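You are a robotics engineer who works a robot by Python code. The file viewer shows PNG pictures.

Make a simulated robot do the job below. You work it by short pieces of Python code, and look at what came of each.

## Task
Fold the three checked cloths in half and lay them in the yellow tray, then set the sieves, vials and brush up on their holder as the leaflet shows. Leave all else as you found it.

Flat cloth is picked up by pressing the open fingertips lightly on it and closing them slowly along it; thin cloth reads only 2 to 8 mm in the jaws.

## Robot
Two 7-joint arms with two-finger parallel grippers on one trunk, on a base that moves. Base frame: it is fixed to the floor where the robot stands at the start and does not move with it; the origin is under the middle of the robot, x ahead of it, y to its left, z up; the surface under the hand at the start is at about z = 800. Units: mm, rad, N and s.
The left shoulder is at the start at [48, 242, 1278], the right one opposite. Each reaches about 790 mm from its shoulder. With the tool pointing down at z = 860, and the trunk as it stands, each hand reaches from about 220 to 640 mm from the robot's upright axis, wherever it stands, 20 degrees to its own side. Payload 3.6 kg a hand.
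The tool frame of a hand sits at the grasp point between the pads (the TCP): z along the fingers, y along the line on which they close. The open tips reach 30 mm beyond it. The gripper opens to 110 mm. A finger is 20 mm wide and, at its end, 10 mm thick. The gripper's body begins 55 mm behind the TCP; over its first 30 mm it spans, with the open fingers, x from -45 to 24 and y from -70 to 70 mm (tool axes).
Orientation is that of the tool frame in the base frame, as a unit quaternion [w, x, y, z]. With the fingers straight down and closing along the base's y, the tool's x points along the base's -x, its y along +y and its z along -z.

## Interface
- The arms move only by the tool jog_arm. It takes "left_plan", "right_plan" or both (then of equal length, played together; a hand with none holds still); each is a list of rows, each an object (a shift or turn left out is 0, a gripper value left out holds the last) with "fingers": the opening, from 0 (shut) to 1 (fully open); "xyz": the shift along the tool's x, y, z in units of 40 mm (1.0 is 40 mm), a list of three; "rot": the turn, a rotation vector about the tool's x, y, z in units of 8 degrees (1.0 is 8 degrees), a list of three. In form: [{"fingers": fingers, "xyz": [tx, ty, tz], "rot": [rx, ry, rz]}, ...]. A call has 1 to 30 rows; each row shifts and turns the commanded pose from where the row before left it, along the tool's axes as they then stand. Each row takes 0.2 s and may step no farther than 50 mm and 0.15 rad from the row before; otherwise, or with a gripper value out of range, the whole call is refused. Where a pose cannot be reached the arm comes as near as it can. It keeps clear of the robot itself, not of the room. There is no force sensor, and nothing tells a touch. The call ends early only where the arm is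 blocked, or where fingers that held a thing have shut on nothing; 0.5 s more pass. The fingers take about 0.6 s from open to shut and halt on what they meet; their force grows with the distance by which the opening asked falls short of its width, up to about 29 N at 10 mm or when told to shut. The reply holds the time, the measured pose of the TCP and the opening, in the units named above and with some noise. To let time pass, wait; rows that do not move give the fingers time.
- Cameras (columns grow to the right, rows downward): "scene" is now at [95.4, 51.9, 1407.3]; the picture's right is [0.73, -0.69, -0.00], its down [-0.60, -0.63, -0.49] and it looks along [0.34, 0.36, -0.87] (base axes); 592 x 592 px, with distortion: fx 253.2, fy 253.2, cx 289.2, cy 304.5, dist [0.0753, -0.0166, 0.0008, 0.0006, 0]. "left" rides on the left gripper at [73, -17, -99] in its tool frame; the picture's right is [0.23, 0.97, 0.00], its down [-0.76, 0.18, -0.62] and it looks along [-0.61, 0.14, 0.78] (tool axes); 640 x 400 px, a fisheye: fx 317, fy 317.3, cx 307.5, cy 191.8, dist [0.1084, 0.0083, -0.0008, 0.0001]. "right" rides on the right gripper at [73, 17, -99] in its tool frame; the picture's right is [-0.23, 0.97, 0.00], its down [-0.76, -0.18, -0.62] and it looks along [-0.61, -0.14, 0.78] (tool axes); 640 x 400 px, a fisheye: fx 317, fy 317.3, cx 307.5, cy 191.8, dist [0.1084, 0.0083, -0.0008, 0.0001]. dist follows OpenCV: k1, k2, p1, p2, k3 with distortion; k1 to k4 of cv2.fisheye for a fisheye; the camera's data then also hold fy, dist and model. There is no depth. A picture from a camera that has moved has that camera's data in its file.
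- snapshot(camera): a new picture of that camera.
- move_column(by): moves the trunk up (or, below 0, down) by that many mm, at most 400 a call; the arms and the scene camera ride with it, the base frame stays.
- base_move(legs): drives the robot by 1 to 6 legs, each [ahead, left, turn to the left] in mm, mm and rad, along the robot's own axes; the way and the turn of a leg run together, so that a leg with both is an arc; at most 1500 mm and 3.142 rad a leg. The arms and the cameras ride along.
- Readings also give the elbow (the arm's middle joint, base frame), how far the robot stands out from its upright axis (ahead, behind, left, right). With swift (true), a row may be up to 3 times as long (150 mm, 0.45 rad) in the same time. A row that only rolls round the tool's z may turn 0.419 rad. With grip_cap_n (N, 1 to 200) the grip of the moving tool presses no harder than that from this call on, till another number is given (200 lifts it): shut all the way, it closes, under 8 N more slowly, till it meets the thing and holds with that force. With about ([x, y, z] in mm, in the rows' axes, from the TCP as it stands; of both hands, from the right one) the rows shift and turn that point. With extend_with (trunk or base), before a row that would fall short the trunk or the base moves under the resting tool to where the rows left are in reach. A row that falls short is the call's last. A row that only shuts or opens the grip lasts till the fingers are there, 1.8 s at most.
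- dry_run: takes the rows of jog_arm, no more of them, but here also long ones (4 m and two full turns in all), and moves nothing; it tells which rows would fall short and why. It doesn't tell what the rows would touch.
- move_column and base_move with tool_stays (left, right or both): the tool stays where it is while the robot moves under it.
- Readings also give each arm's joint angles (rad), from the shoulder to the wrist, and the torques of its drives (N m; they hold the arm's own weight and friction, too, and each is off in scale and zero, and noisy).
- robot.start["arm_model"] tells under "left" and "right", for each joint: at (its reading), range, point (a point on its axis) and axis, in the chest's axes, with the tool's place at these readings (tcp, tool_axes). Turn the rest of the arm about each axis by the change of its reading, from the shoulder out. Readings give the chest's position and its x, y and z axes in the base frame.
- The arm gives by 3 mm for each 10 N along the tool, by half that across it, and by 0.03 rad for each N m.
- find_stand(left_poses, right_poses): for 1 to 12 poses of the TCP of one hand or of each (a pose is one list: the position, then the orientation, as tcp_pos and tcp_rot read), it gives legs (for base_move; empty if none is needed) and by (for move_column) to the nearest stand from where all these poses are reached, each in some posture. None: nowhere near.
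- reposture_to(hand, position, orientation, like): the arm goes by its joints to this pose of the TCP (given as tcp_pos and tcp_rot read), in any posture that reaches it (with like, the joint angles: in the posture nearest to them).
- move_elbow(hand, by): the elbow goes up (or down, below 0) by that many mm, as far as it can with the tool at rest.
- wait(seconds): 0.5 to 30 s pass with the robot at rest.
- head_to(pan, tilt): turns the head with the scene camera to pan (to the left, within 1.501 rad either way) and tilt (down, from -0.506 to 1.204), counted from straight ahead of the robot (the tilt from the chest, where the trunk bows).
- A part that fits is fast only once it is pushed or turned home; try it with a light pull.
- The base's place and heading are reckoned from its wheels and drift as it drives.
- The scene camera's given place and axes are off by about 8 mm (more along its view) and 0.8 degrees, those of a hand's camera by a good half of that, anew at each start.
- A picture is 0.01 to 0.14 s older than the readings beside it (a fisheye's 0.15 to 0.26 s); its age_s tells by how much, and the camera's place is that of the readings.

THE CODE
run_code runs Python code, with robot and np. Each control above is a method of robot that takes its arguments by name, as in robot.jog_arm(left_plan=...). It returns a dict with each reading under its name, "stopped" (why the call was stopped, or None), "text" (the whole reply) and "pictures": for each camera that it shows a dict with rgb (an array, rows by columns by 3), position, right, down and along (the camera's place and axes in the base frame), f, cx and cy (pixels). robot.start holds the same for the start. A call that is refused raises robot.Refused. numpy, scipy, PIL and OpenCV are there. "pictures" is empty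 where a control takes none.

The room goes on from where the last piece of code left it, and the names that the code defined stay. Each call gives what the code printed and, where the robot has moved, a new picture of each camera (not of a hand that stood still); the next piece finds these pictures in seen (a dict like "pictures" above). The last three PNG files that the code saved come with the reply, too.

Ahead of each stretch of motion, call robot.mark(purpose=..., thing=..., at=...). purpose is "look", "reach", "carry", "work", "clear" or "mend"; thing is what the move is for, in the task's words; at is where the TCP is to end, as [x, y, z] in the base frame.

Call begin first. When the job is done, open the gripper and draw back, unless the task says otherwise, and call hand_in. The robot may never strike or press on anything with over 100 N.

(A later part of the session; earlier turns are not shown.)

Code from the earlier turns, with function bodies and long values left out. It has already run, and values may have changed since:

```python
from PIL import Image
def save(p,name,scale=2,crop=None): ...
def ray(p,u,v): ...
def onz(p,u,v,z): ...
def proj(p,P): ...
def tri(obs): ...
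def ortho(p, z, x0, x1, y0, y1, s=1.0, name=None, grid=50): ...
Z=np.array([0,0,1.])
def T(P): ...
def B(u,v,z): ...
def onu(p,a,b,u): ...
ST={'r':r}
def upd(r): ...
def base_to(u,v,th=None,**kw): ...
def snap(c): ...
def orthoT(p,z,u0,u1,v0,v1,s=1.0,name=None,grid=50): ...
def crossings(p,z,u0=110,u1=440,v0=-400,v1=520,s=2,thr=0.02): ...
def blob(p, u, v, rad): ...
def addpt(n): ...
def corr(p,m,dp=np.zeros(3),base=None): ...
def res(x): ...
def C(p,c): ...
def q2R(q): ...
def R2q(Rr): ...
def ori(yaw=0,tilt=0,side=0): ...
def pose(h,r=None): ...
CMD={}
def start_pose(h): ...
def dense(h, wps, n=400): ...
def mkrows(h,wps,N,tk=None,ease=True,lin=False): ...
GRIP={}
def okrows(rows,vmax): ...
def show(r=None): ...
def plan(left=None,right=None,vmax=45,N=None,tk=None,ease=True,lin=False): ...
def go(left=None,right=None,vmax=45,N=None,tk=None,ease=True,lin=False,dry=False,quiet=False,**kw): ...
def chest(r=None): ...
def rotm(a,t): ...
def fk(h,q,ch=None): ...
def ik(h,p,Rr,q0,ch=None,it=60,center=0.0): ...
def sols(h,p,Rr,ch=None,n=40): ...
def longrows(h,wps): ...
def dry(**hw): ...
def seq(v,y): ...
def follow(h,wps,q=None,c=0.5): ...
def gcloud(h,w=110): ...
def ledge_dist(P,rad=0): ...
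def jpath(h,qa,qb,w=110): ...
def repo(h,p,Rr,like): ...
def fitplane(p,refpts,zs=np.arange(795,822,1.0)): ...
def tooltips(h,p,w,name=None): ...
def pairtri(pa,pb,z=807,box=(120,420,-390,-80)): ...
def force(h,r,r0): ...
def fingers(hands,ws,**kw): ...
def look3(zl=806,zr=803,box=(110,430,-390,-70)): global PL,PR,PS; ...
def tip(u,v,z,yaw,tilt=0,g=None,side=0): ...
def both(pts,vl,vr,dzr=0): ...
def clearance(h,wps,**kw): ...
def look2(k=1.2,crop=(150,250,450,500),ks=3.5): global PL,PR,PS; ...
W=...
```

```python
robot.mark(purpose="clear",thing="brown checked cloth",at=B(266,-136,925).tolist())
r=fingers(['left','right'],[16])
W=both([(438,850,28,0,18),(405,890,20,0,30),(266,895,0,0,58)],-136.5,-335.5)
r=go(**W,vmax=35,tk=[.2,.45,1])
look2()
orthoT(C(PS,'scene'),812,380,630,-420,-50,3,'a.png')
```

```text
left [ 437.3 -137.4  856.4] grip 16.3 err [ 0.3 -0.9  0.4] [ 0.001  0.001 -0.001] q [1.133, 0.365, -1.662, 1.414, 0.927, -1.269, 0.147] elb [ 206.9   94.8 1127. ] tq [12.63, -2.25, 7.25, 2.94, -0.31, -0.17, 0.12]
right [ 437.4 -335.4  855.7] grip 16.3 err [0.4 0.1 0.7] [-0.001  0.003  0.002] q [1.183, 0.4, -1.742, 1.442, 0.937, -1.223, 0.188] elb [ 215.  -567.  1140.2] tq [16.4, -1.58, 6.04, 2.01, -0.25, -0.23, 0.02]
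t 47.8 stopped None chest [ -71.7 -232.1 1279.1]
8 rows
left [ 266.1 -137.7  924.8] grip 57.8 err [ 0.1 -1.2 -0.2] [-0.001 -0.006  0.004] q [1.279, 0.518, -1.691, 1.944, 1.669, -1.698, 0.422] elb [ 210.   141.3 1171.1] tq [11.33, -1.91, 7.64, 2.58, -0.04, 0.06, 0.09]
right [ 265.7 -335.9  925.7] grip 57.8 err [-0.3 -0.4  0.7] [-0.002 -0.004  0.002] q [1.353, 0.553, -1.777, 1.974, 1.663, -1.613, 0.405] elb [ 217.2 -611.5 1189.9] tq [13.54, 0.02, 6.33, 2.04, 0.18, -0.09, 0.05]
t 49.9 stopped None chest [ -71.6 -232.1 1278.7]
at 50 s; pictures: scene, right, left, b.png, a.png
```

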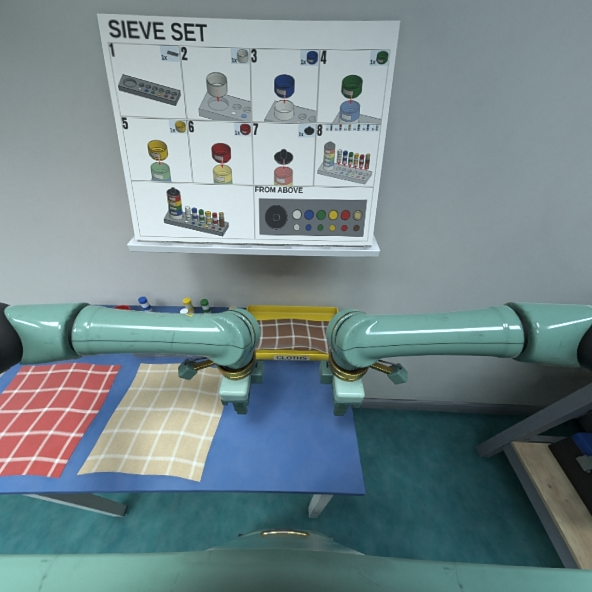

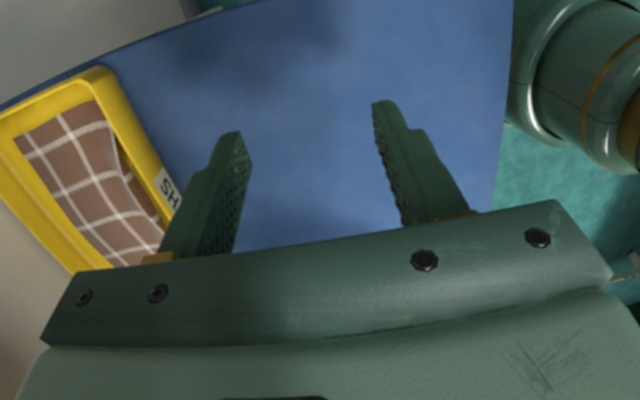

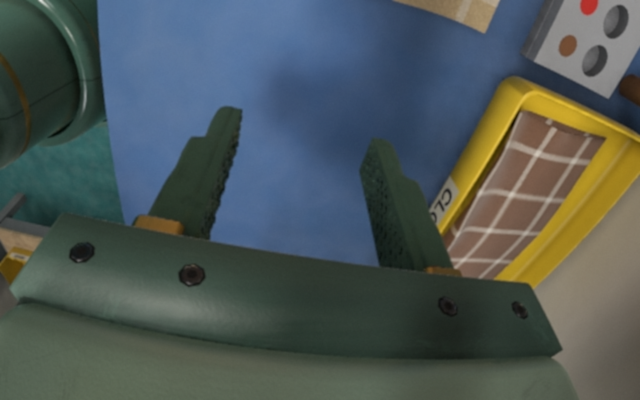

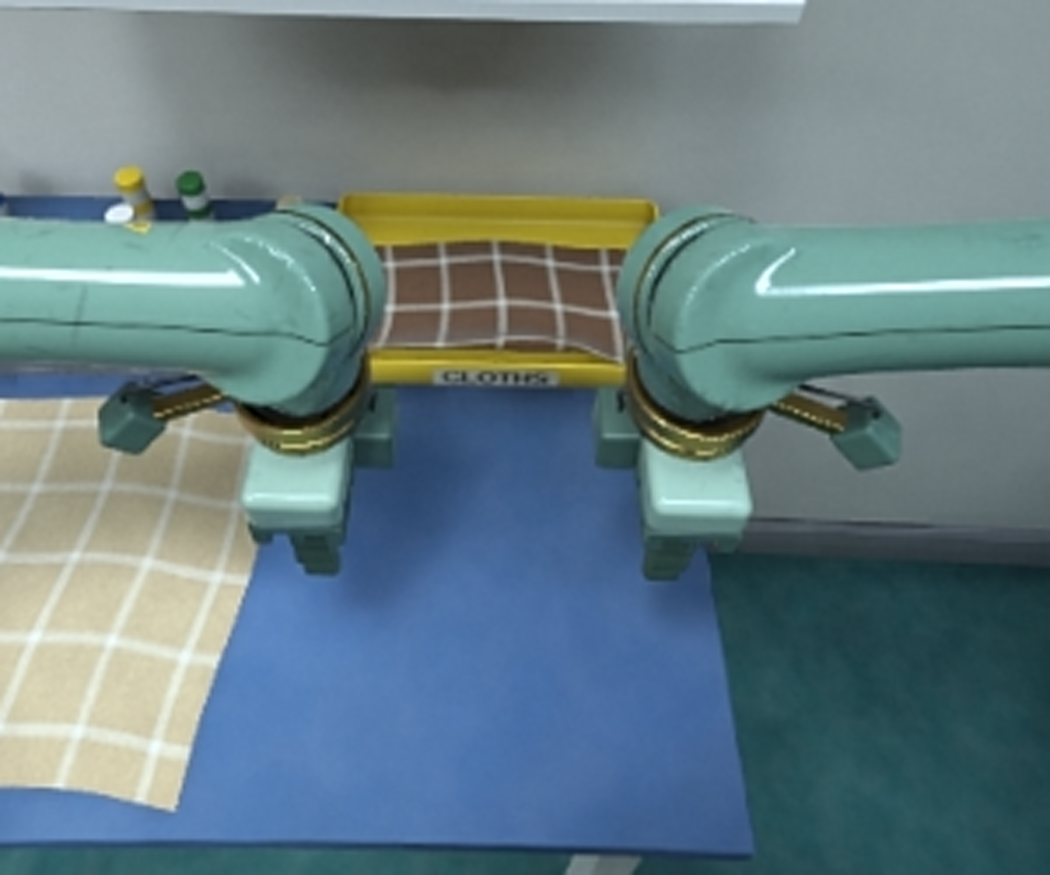

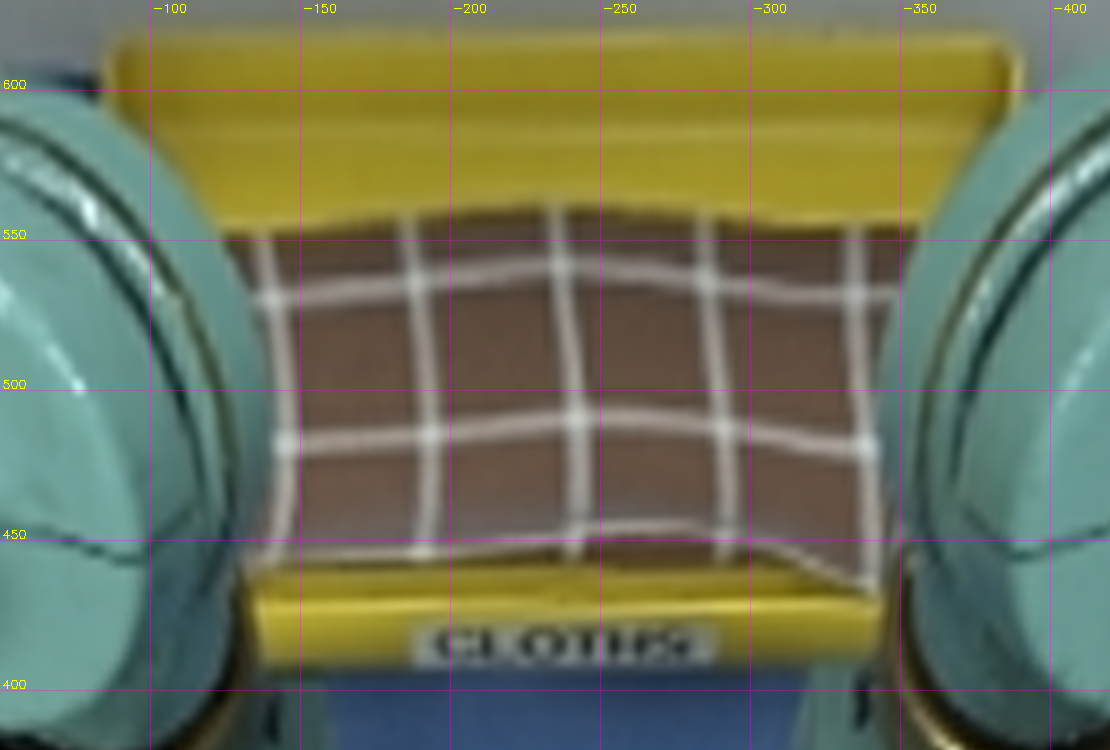

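```python
save(np.hstack([PL['rgb'][60:310,410:640],PR['rgb'][40:290,0:230]]),'a.png',3)
a=orthoT(C(PL,'left'),810,380,630,-400,-70,2);b=orthoT(C(PR,'right'),807,380,630,-400,-70,2)
Image.fromarray(np.hstack([a,b])).save('c.png')
```

```text
at 50 s; pictures: a.png, c.png
```

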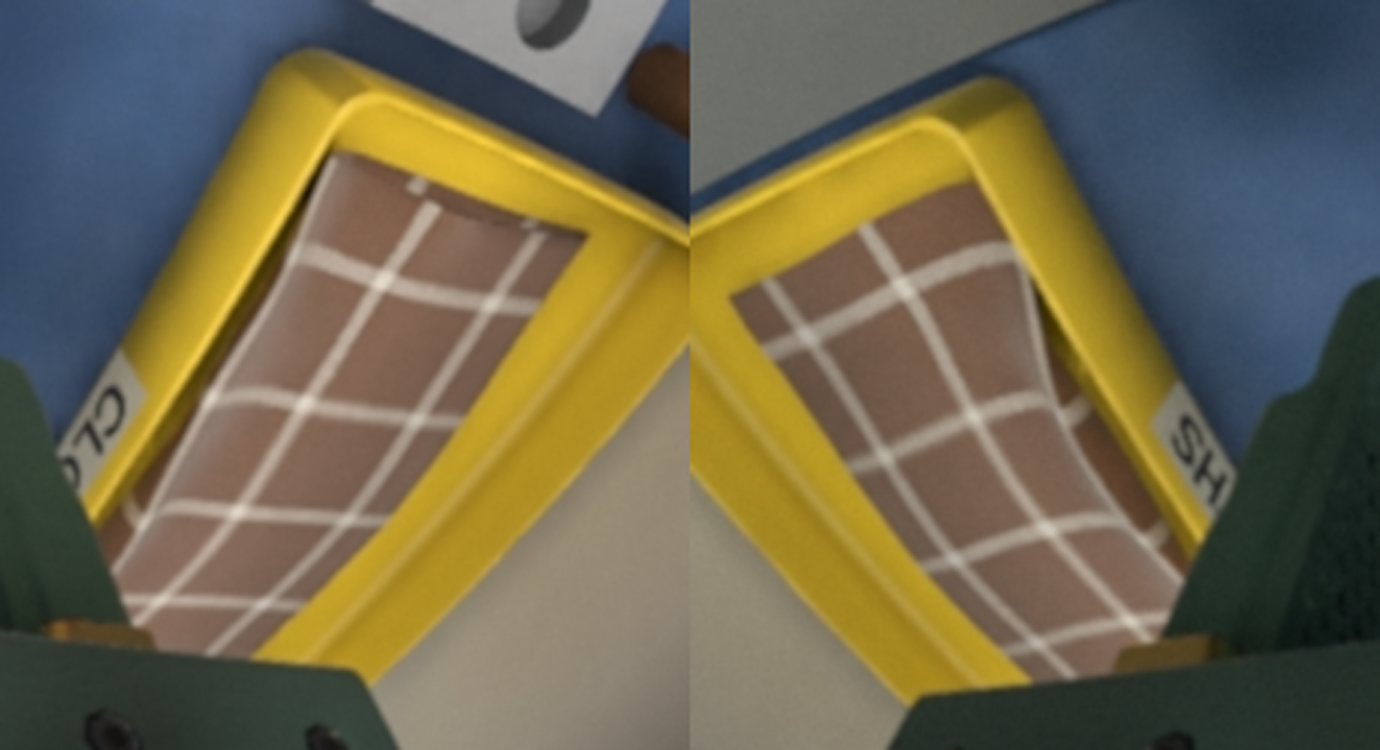

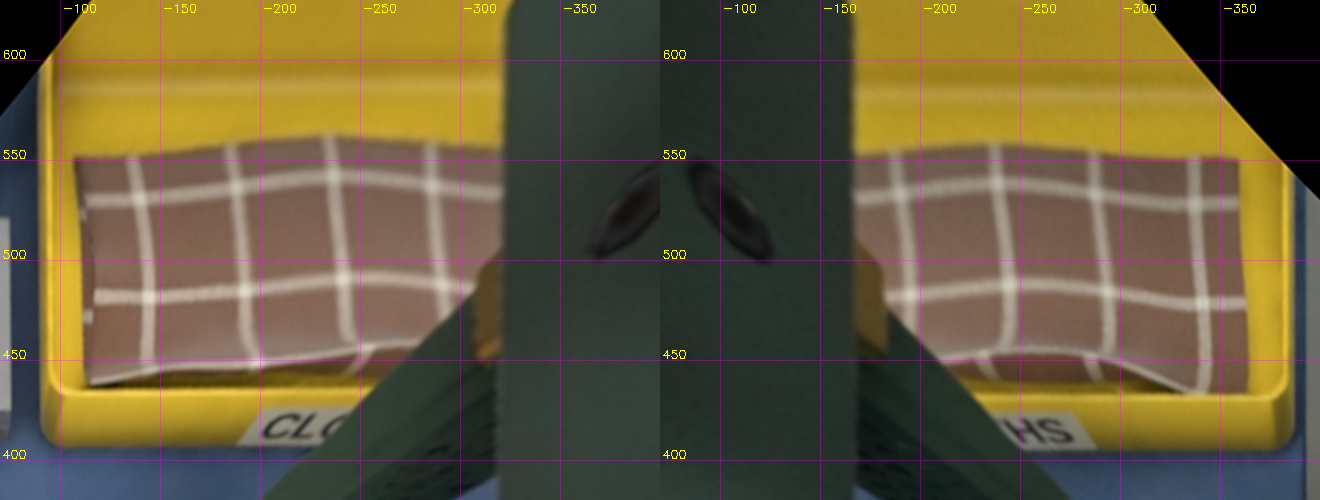

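```python
robot.mark(purpose="reach",thing="beige checked cloth",at=B(266,150,925).tolist())
r=base_to(-100,54); CMD.clear(); show()
look3(zl=806,zr=803,box=(110,430,-110,210))
orthoT(C(PS,'scene'),812,380,630,-420,-50,3,'a.png');
```

```text
leg [ 6.29000e-01  2.85048e+02 -6.00000e-03] None [-109.0, 32.8, 0.232]
left [264.4 150.9 924.8] grip 57.8  q [1.279, 0.518, -1.689, 1.941, 1.676, -1.696, 0.417] elb [ 208.2  428.8 1170.9] tq [11.18, -1.55, 7.31, 3.19, -0.06, 0.05, 0.06]
right [265.3 -47.1 925.9] grip 57.8  q [1.351, 0.553, -1.773, 1.97, 1.669, -1.609, 0.398] elb [ 216.4 -323.2 1190.1] tq [13.97, -0.87, 6.01, 2.3, 0.17, -0.18, 0.08]
t 52.4 stopped None chest [ -72.9   56.  1278.7]
at 52 s; pictures: scene, right, left, b.png, c.png, a.png
```

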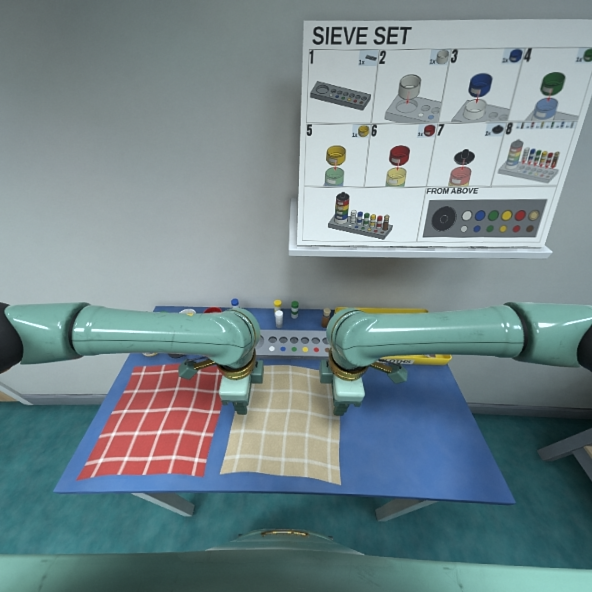

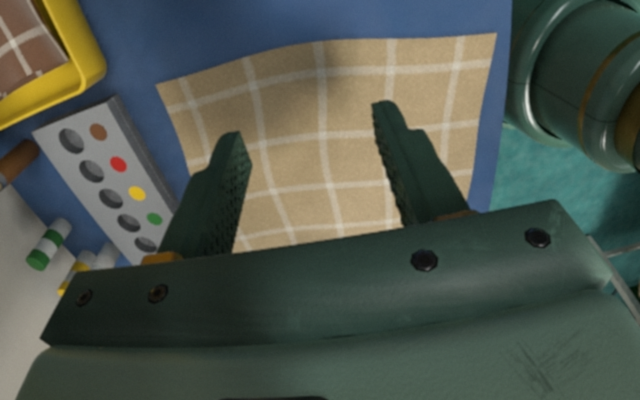

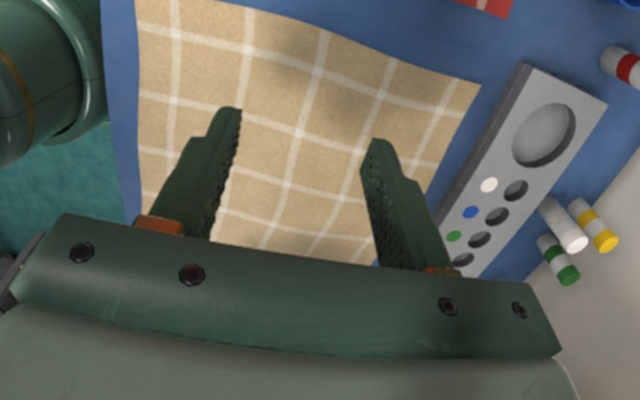

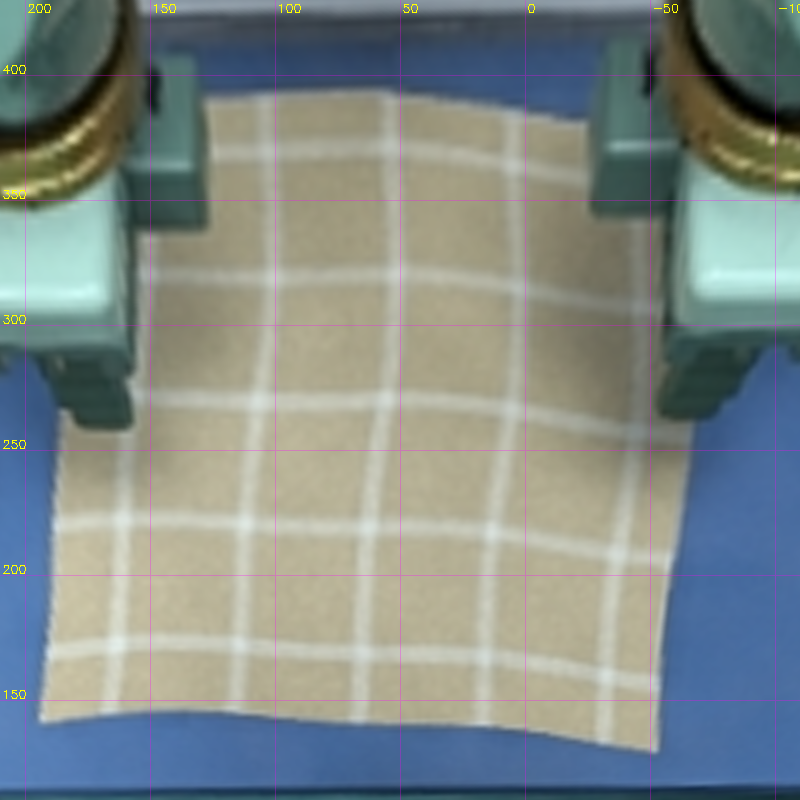

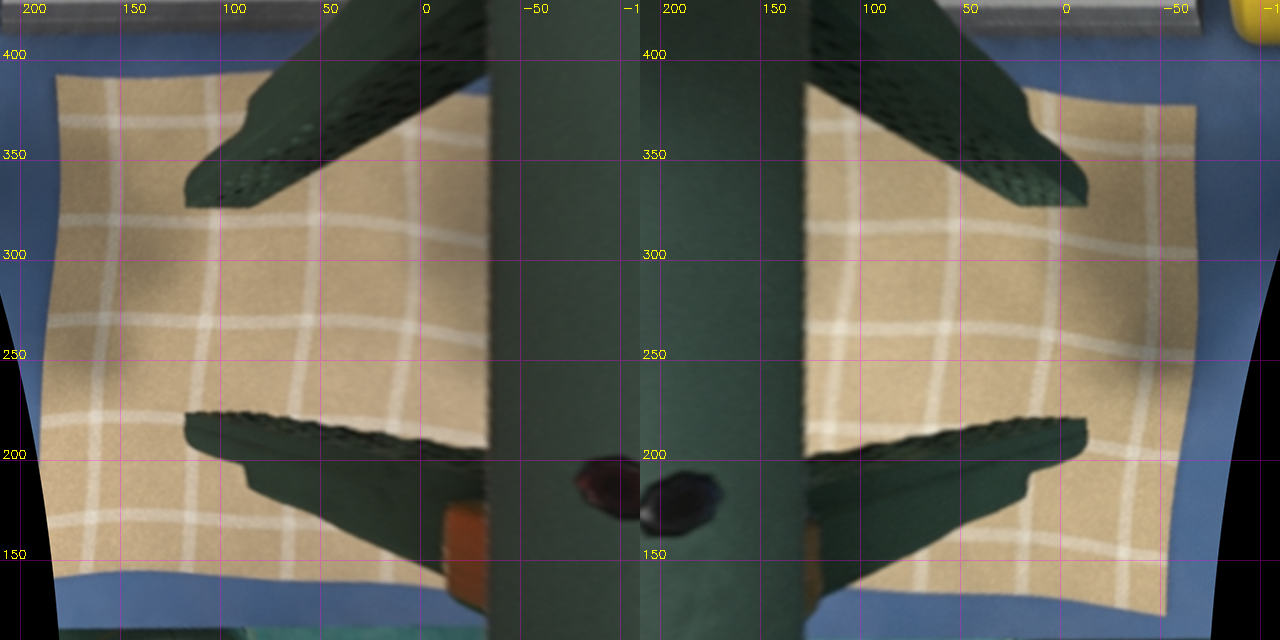

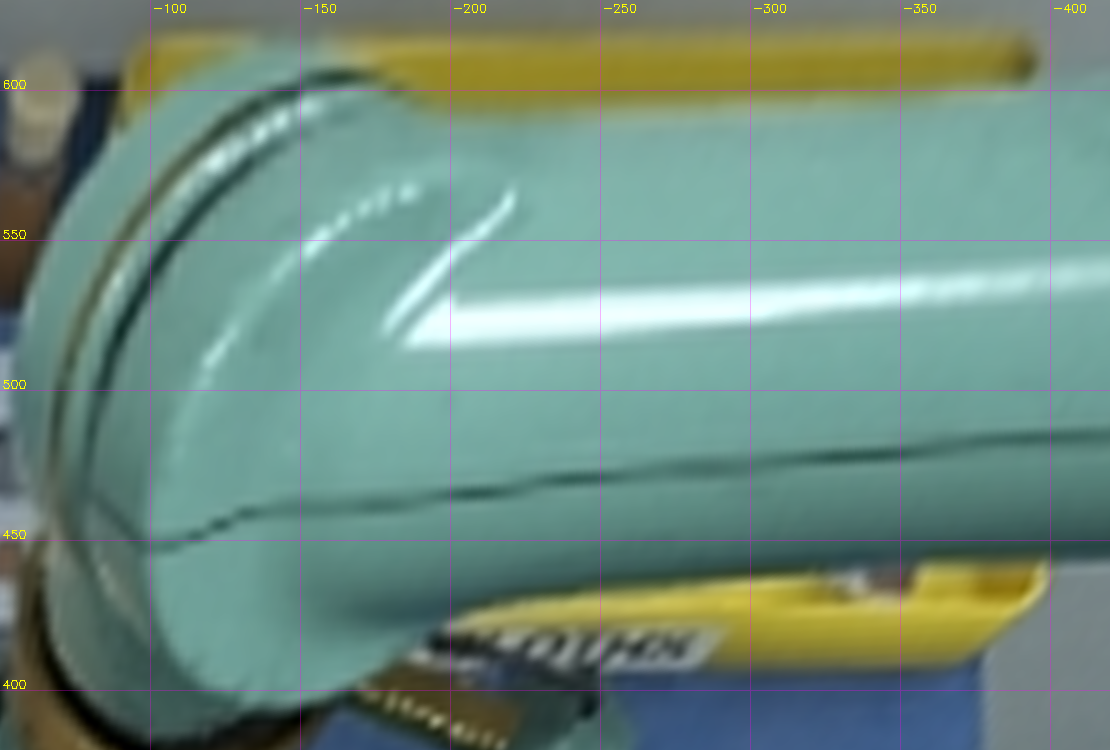

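```python
def slowshut(hands,w0=58):
    ws=list(np.arange(w0-4,12,-4.0))+[0,0,0,0]
    rows=[{'fingers':float(w/110),'xyz':[0,0,0.0005*(-1)**i]} for i,w in enumerate(ws)]
    r=upd(robot.jog_arm(**{h+'_plan':rows for h in hands}))
    for h in hands: GRIP[h]=0
    show(r); return r
def press(pl,pr,dy):
    r0=ST['r']
    r=go(left=[(B(*pl,850),ori(-90+dy)),(B(*pl,832.6),ori(-90+dy))],right=[(B(*pr,847),ori(90+dy)),(B(*pr,829.1),ori(90+dy))],N=7,tk=[.6,1])
    e=[pose(h)[0][2]-CMD[h][0][2] for h in('left','right')]; print('lag',e); return e
robot.mark(purpose="reach",thing="beige checked cloth",at=B(267,157,833).tolist())
e=press((267,157),(253,-38),-4)
if min(e)>1.2 and max(e)<3.6:
    robot.mark(purpose="work",thing="beige checked cloth",at=B(267,157,833).tolist())
    slowshut(['left','right'])
look3(box=(110,430,-110,210))
```

```text
7 rows
left [266.8 155.7 834.6] grip 57.8 err [-0.2 -1.3  2. ] [ 0.002  0.001 -0.001] q [1.093, 0.478, -1.714, 1.73, 1.449, -1.531, 0.169] elb [ 187.9  417.1 1121. ] tq [9.3, -2.14, 5.67, 2.22, -0.15, 0.1, 0.05]
right [252.3 -39.3 831.2] grip 57.8 err [-0.7 -1.3  2.1] [ 0.005  0.004 -0.001] q [1.143, 0.476, -1.813, 1.773, 1.428, -1.457, 0.38] elb [ 199.6 -302.2 1131. ] tq [11.32, -1.38, 4.14, 2.25, 0.0, 0.03, 0.05]
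t 54.0 stopped None chest [ -74.4   54.5 1279.2]
lag [np.float64(1.9999999999998863), np.float64(2.1000000000000227)]
left [266.3 155.4 834.7] grip 20.4 err [-0.7 -1.6  2.1] [-0.001  0.002 -0.003] q [1.093, 0.48, -1.712, 1.735, 1.447, -1.531, 0.171] elb [ 187.1  417.2 1120.9] tq [10.08, -1.62, 6.43, 3.05, -0.17, -0.02, 0.1]
right [252.6 -38.3 831.3] grip 20.4 err [-0.4 -0.3  2.2] [ 0.     0.003 -0.003] q [1.145, 0.473, -1.815, 1.775, 1.431, -1.464, 0.391] elb [ 200.8 -301.5 1130.9] tq [12.59, -1.19, 4.87, 2.47, 0.02, -0.11, -0.01]
t 57.9 stopped stopped in row 9 (left hand): the held thing left the tool; the commanded pose is now the measured one chest [ -73.2   54.7 1278.7]
at 58 s; pictures: scene, right, left, a.png, b.png, c.png
```

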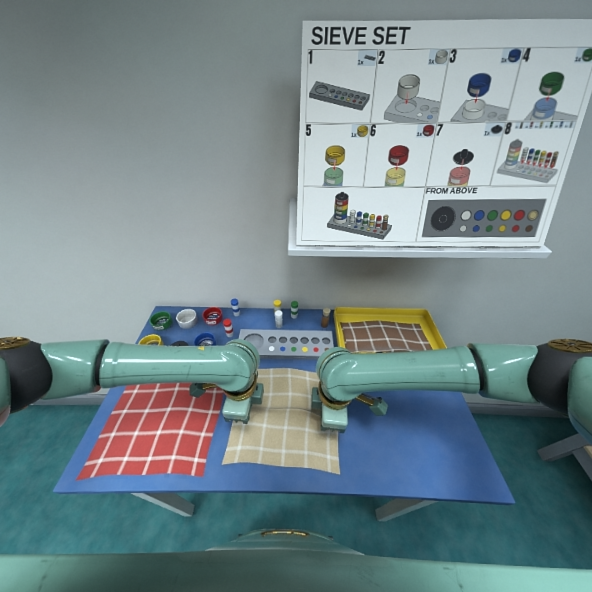

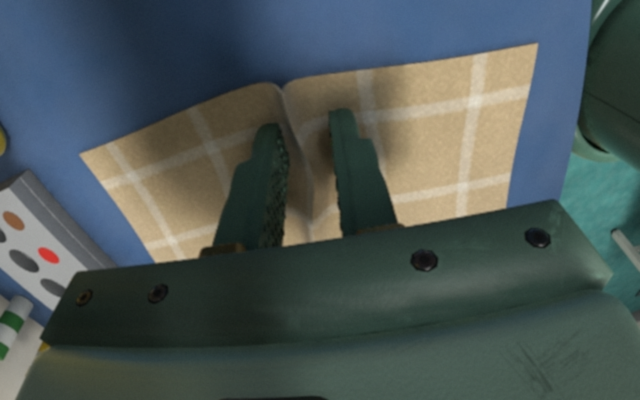

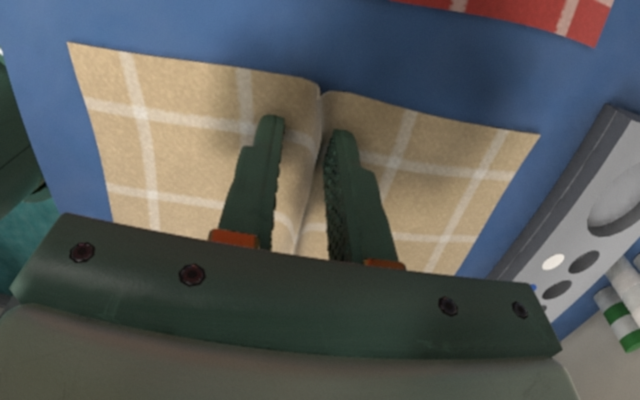

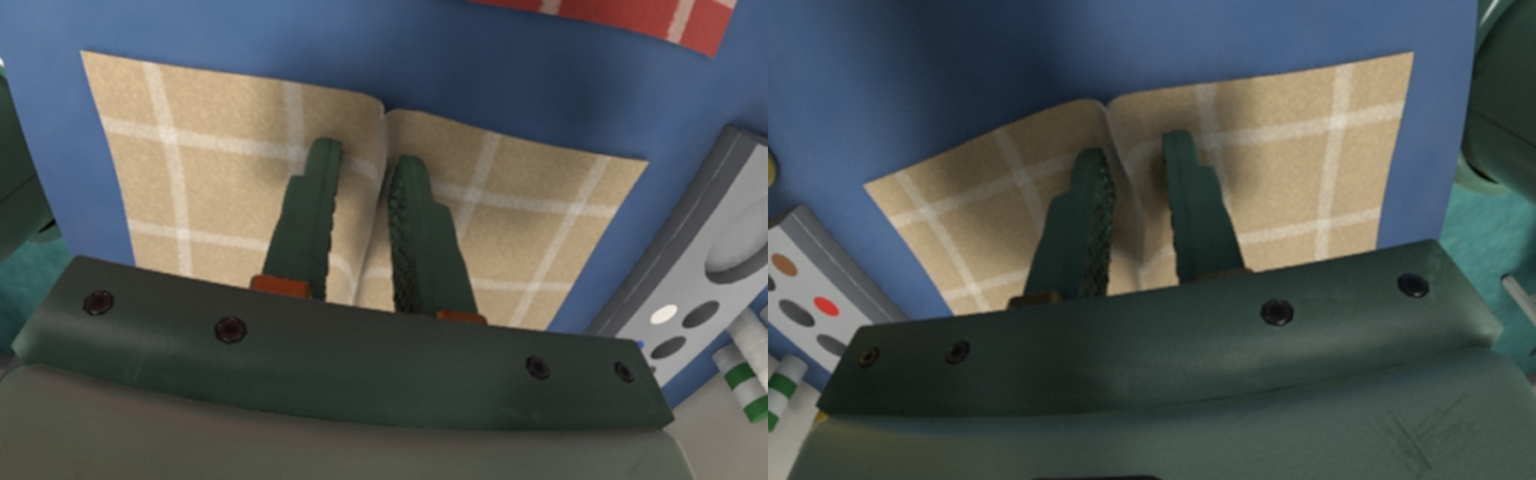

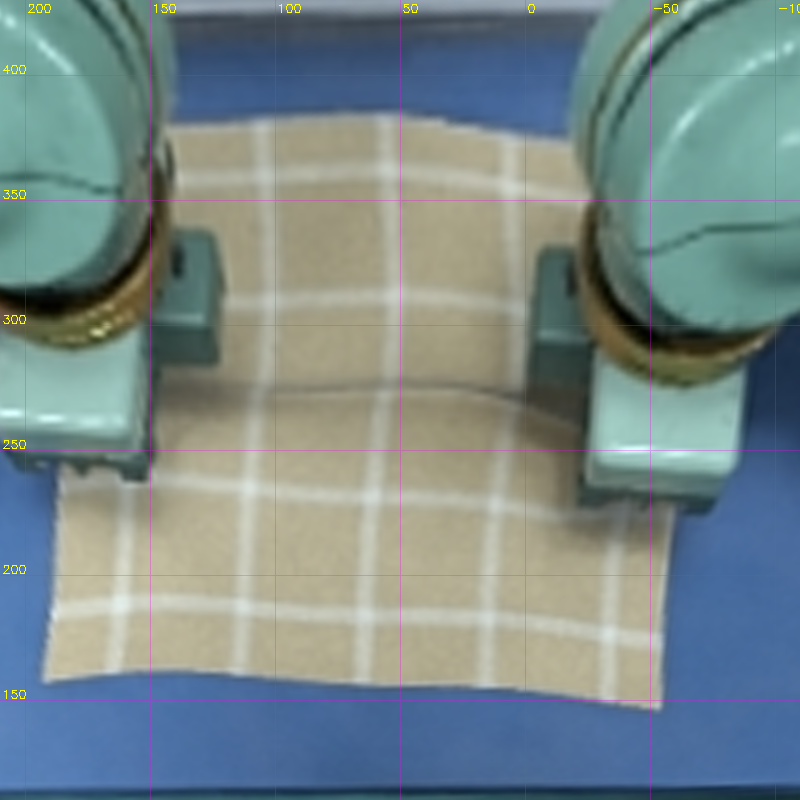

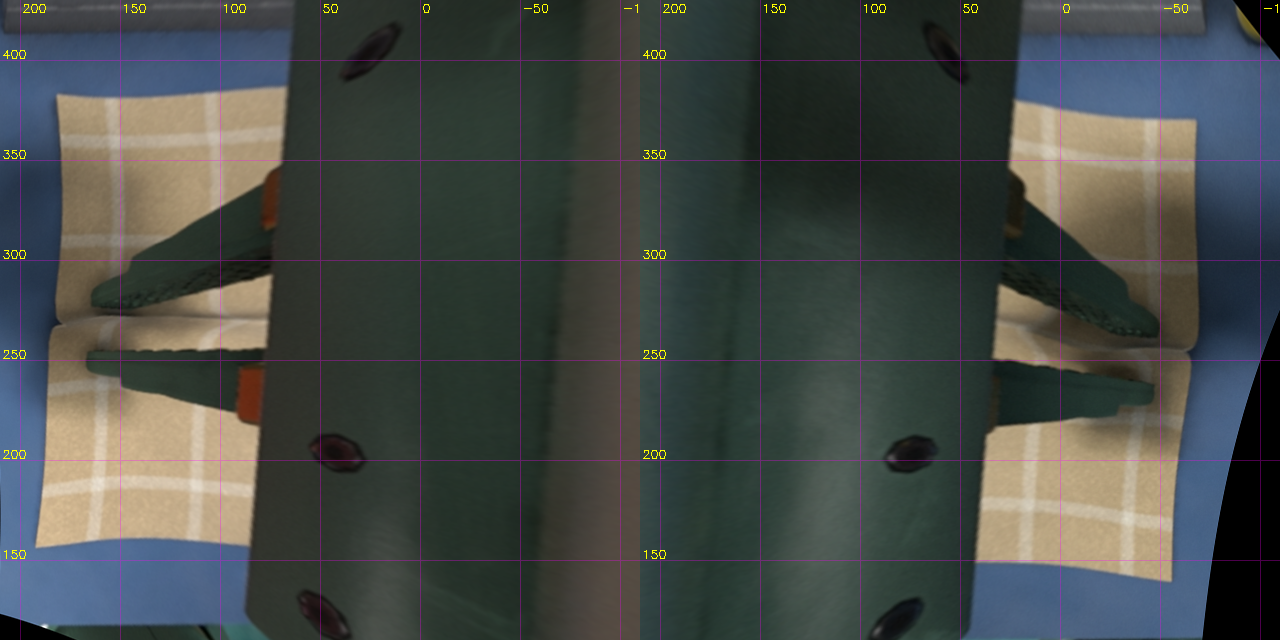

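```python
CMD.clear()
rows=[{'xyz':[0,0,1.5/40]},{'fingers':0}]
r=upd(robot.jog_arm(left_plan=rows,right_plan=rows)); GRIP.update(left=0,right=0); show()
for h in('left','right'):
    p,Rr=pose(h); CMD[h]=(p-Z*1.5,Rr)
look3(box=(110,430,-110,210))
```

```text
left [267.1 155.2 834.6] grip 2.4  q [1.093, 0.478, -1.712, 1.731, 1.447, -1.529, 0.169] elb [ 188.   416.8 1121. ] tq [9.35, -1.7, 5.79, 3.45, 0.03, 0.01, 0.13]
right [253.3 -38.1 831.1] grip 2.9  q [1.145, 0.471, -1.815, 1.772, 1.429, -1.464, 0.389] elb [ 200.7 -300.4 1130.9] tq [12.01, -0.78, 4.35, 2.74, 0.22, -0.08, 0.06]
t 63.1 stopped None chest [ -73.3   54.7 1278.8]
at 63 s; pictures: scene, right, left, a.png, b.png, c.png
```

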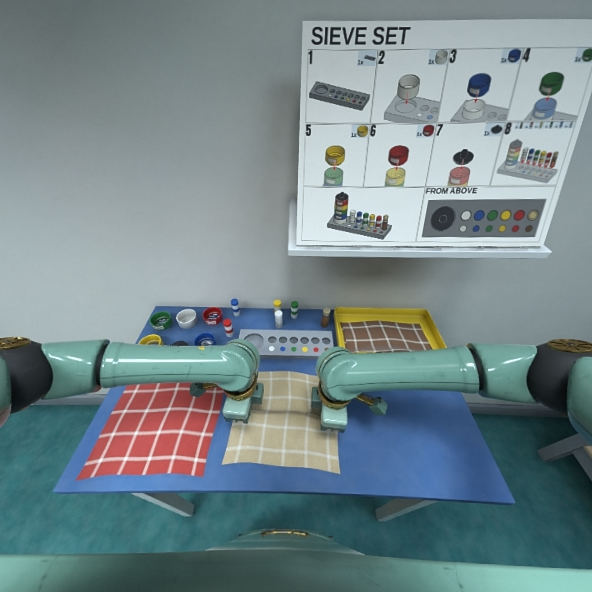

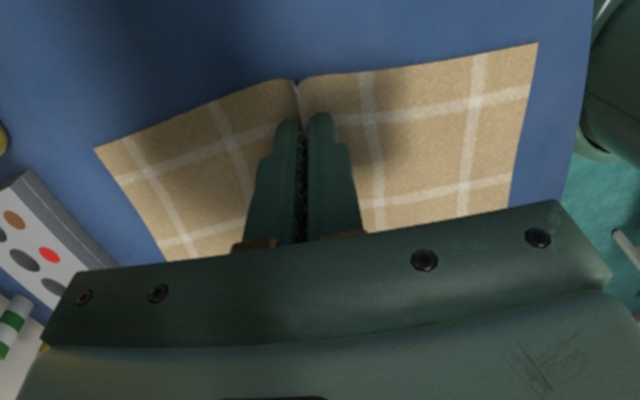

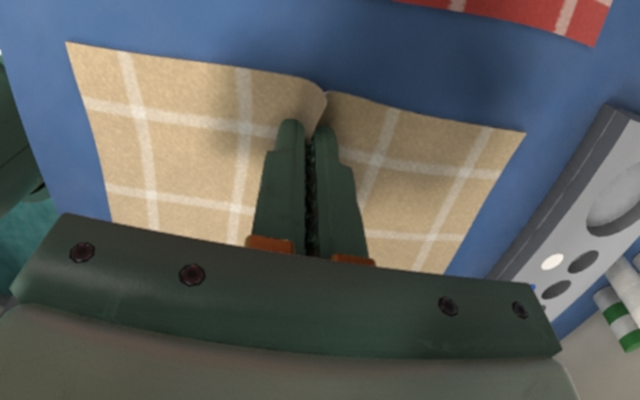

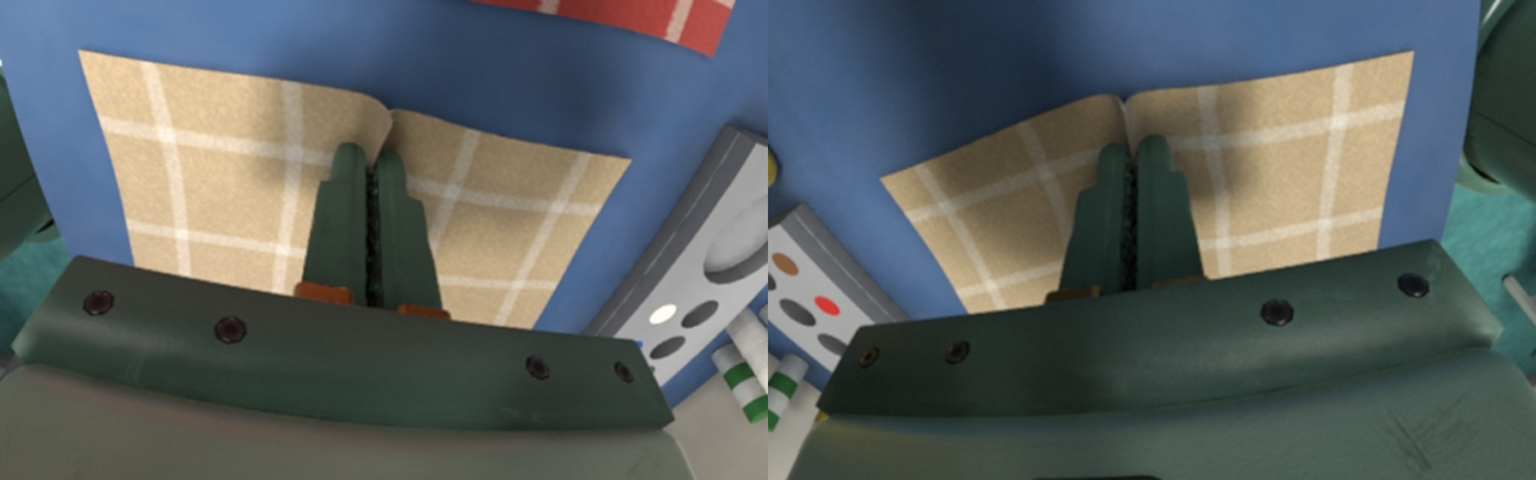

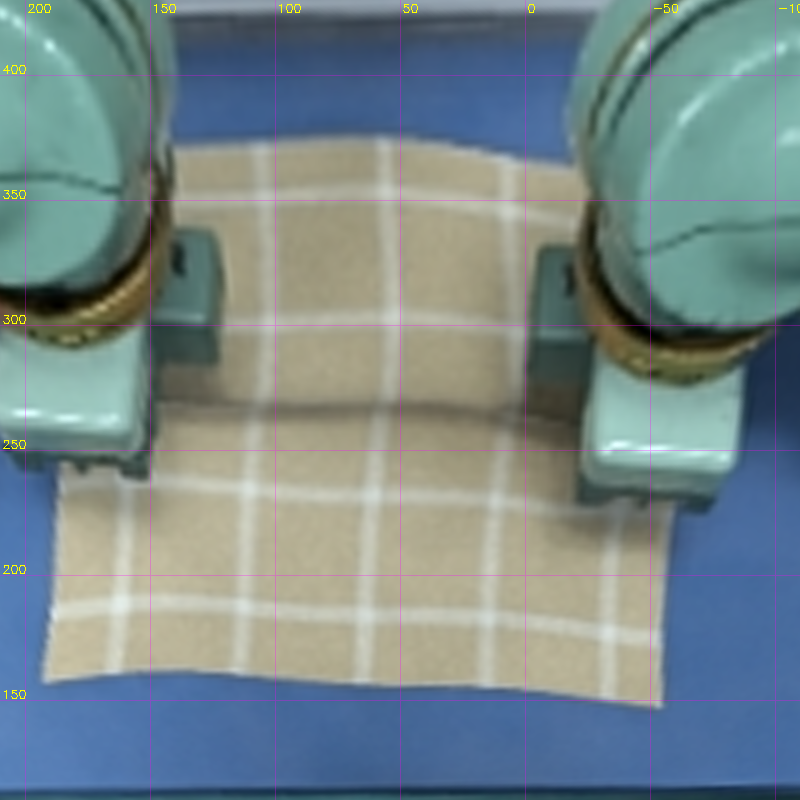

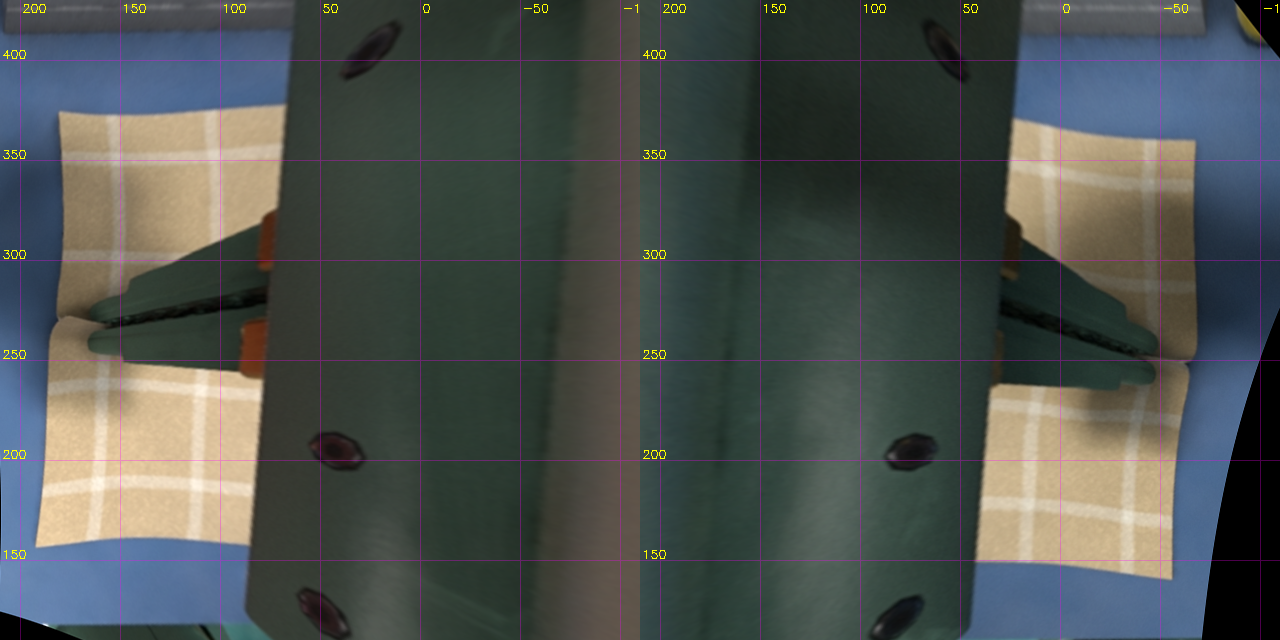

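```python
def lift(pl,pr,dy,vc):
    half=np.hypot(pl[0]-pr[0],pl[1]-pr[1])/2
    Wl=[tip(*pl,860,-90+dy,0),tip(285,vc+half,935,-90,10),tip(315,vc+half,955,-90,22)]
    Wr=[tip(*pr,857,90+dy,0),tip(285,vc-half,933,90,10),tip(315,vc-half,953,90,22)]
    robot.mark(purpose="work",thing=CL,at=Wl[-1][0].tolist())
    r=go(left=Wl,right=Wr,N=13,tk=[.33,.8,1]); return half
CL="beige checked cloth"
half=lift((267.1,155.2),(253.3,-38.1),-4,52)
if min(ST['r']['left_grip_width'],ST['r']['right_grip_width'])>1.5:
    robot.mark(purpose="carry",thing=CL,at=B(304,-139,983).tolist())
    r=base_to(-100,-232); CMD.clear(); show()
look2()
orthoT(C(PS,'scene'),838,380,630,-420,-50,3,'a.png');
```

```text
13 rows
left [302.9 148.7 983.4] grip 2.4 err [-0.9 -0.2  0.6] [ 0.002 -0.001 -0.004] q [1.377, 0.543, -1.7, 2.126, 1.405, -1.799, 0.63] elb [ 213.8  435.6 1198. ] tq [10.45, -1.91, 7.11, 2.54, -0.35, -0.36, 0.11]
right [303.9 -45.3 980.5] grip 2.6 err [ 0.1 -0.4 -0.3] [0.005 0.004 0.001] q [1.442, 0.574, -1.777, 2.142, 1.391, -1.717, 0.635] elb [ 220.1 -330.2 1214.9] tq [13.74, -1.33, 6.27, 1.91, -0.19, -0.33, 0.04]
t 66.4 stopped None chest [ -72.8   54.7 1278.8]
leg [-2.45400e+00 -2.87573e+02 -1.10000e-02] None [-50.2, -248.5, 0.226]
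left [ 303.1 -138.   983.1] grip 2.4  q [1.375, 0.543, -1.698, 2.124, 1.403, -1.798, 0.627] elb [ 215.   149.7 1198.1] tq [10.73, -1.69, 7.27, 2.57, -0.26, -0.31, 0.13]
right [ 302.3 -332.5  980.2] grip 2.6  q [1.442, 0.574, -1.777, 2.142, 1.391, -1.716, 0.634] elb [ 217.3 -615.7 1215. ] tq [14.02, -0.66, 6.12, 2.0, -0.21, -0.25, 0.03]
t 69.2 stopped None chest [ -73.9 -230.3 1278.9]
at 69 s; pictures: scene, right, left, b.png, a.png
```

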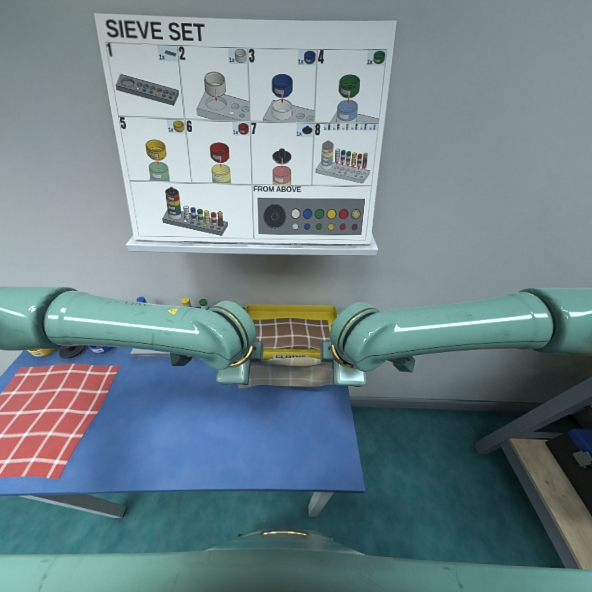

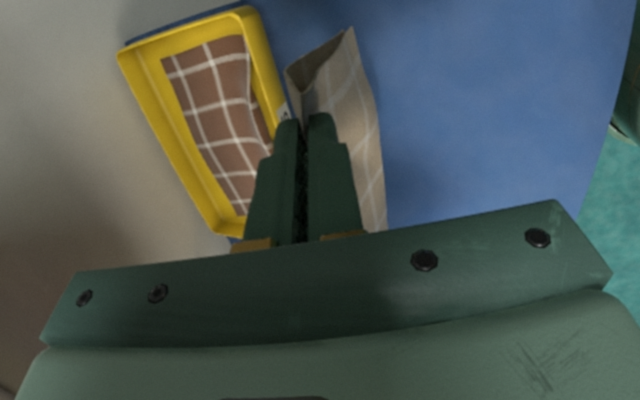

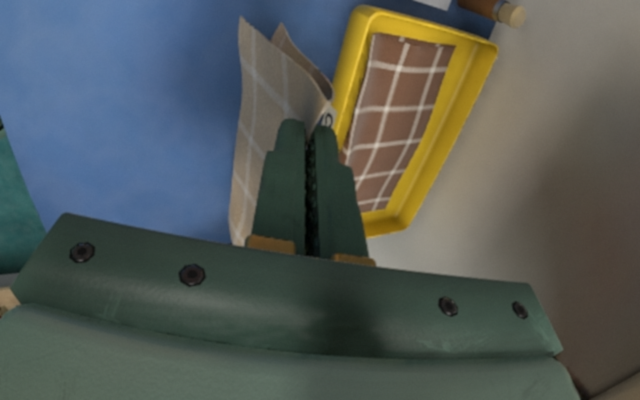

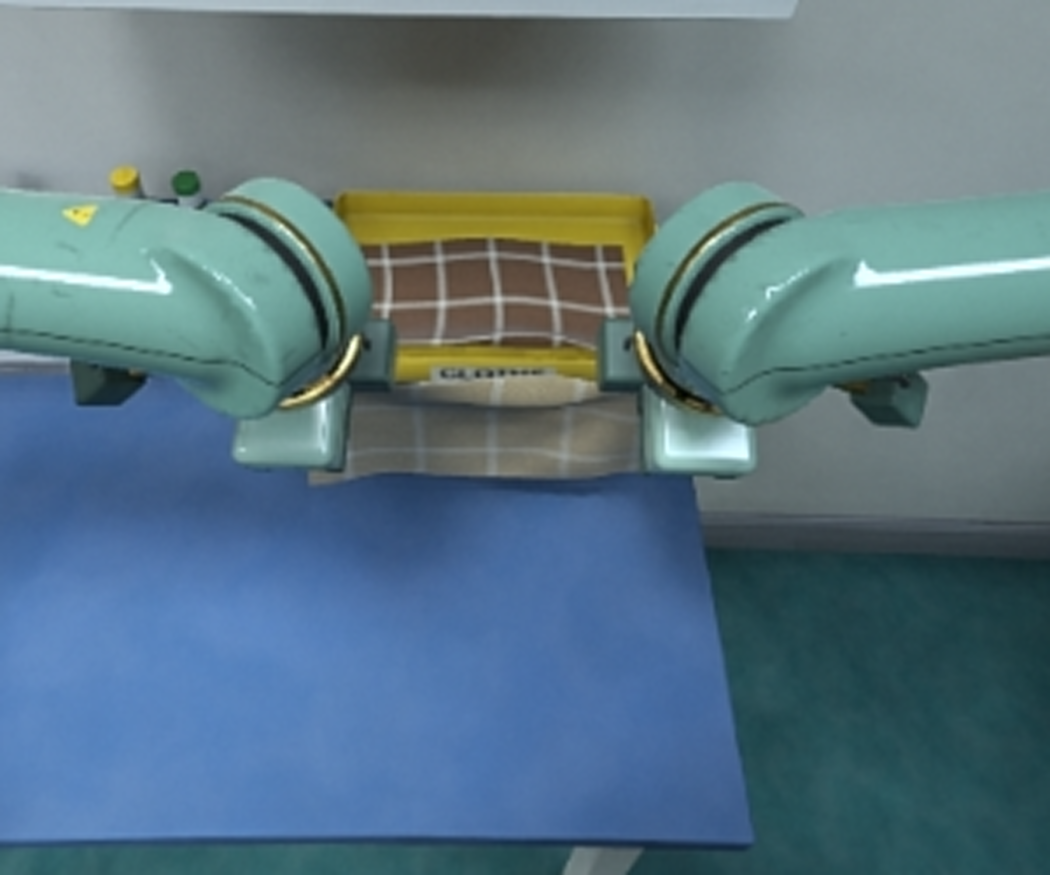

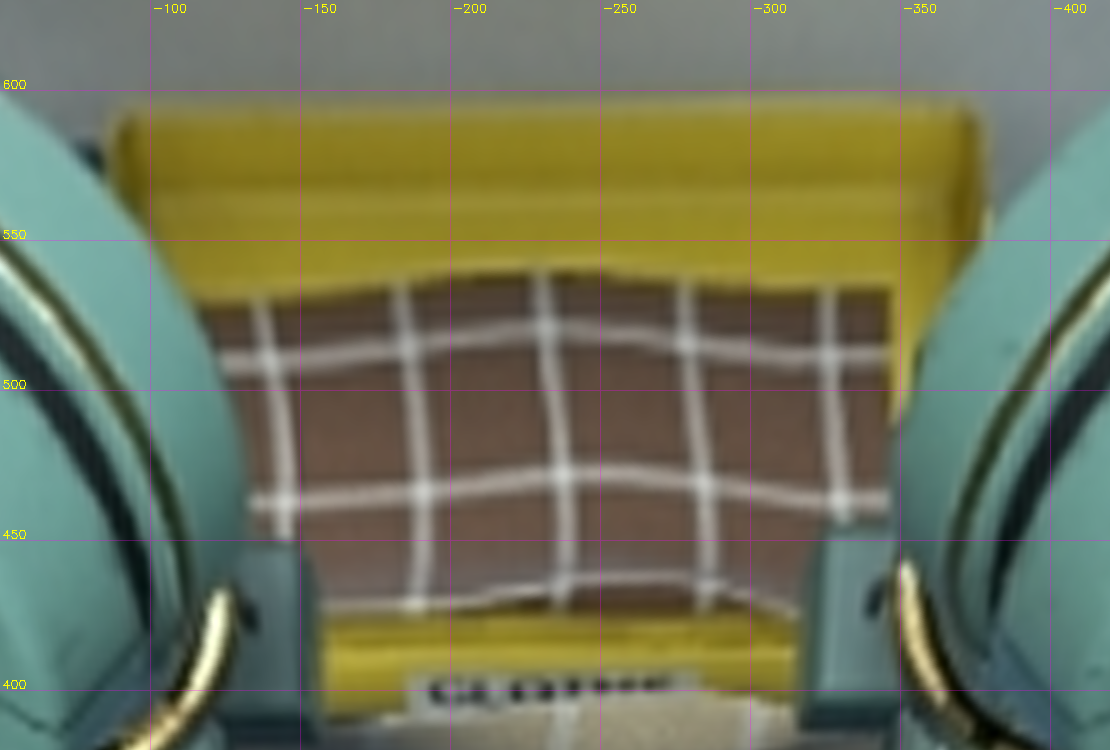

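```python
CMD.clear()
vl,vr=-138.5,-332.5
W=both([(420,960,48,0,None),(520,938,58,0,None),(568,924,60,0,None)],vl,vr,dzr=-2)
print(clearance('left',W['left']))
robot.mark(purpose="carry",thing=CL,at=tip(459,vl,838,-90,30)[0].tolist())
r=go(**W,vmax=28,quiet=True)
Q1L=snap('left');Q1R=snap('right')
if not r['stopped']:
    W=both([(562,910,58,0,None),(537,901,52,0,None),(507,883,45,0,None),(482,860,38,0,None),(459,838,30,0,None)],vl,vr,dzr=-2)
    r=go(**W,vmax=16)
look2()
save(np.hstack([Q1L['rgb'],Q1R['rgb']]),'a.png',1)
```

```text
[61. 47. 30.]
11 rows
left [ 444.  -138.1  864.2] grip 2.4 err [0.  0.4 0.2] [ 0.     0.003 -0.001] q [1.276, 0.333, -1.848, 1.393, 1.007, -1.171, 0.211] elb [ 224.1   89.1 1160. ] tq [13.77, -1.63, 7.07, 1.65, -0.34, -0.12, 0.08]
right [ 443.8 -331.8  862.5] grip 2.6 err [-0.2  0.7  0.5] [0.002 0.002 0.002] q [1.325, 0.356, -1.93, 1.415, 1.011, -1.114, 0.243] elb [ 229.5 -552.9 1172. ] tq [17.18, -1.36, 5.88, 1.12, -0.23, -0.28, 0.03]
t 76.7 stopped None chest [ -74.  -229.5 1279. ]
at 77 s; pictures: scene, right, left, b.png, a.png
```

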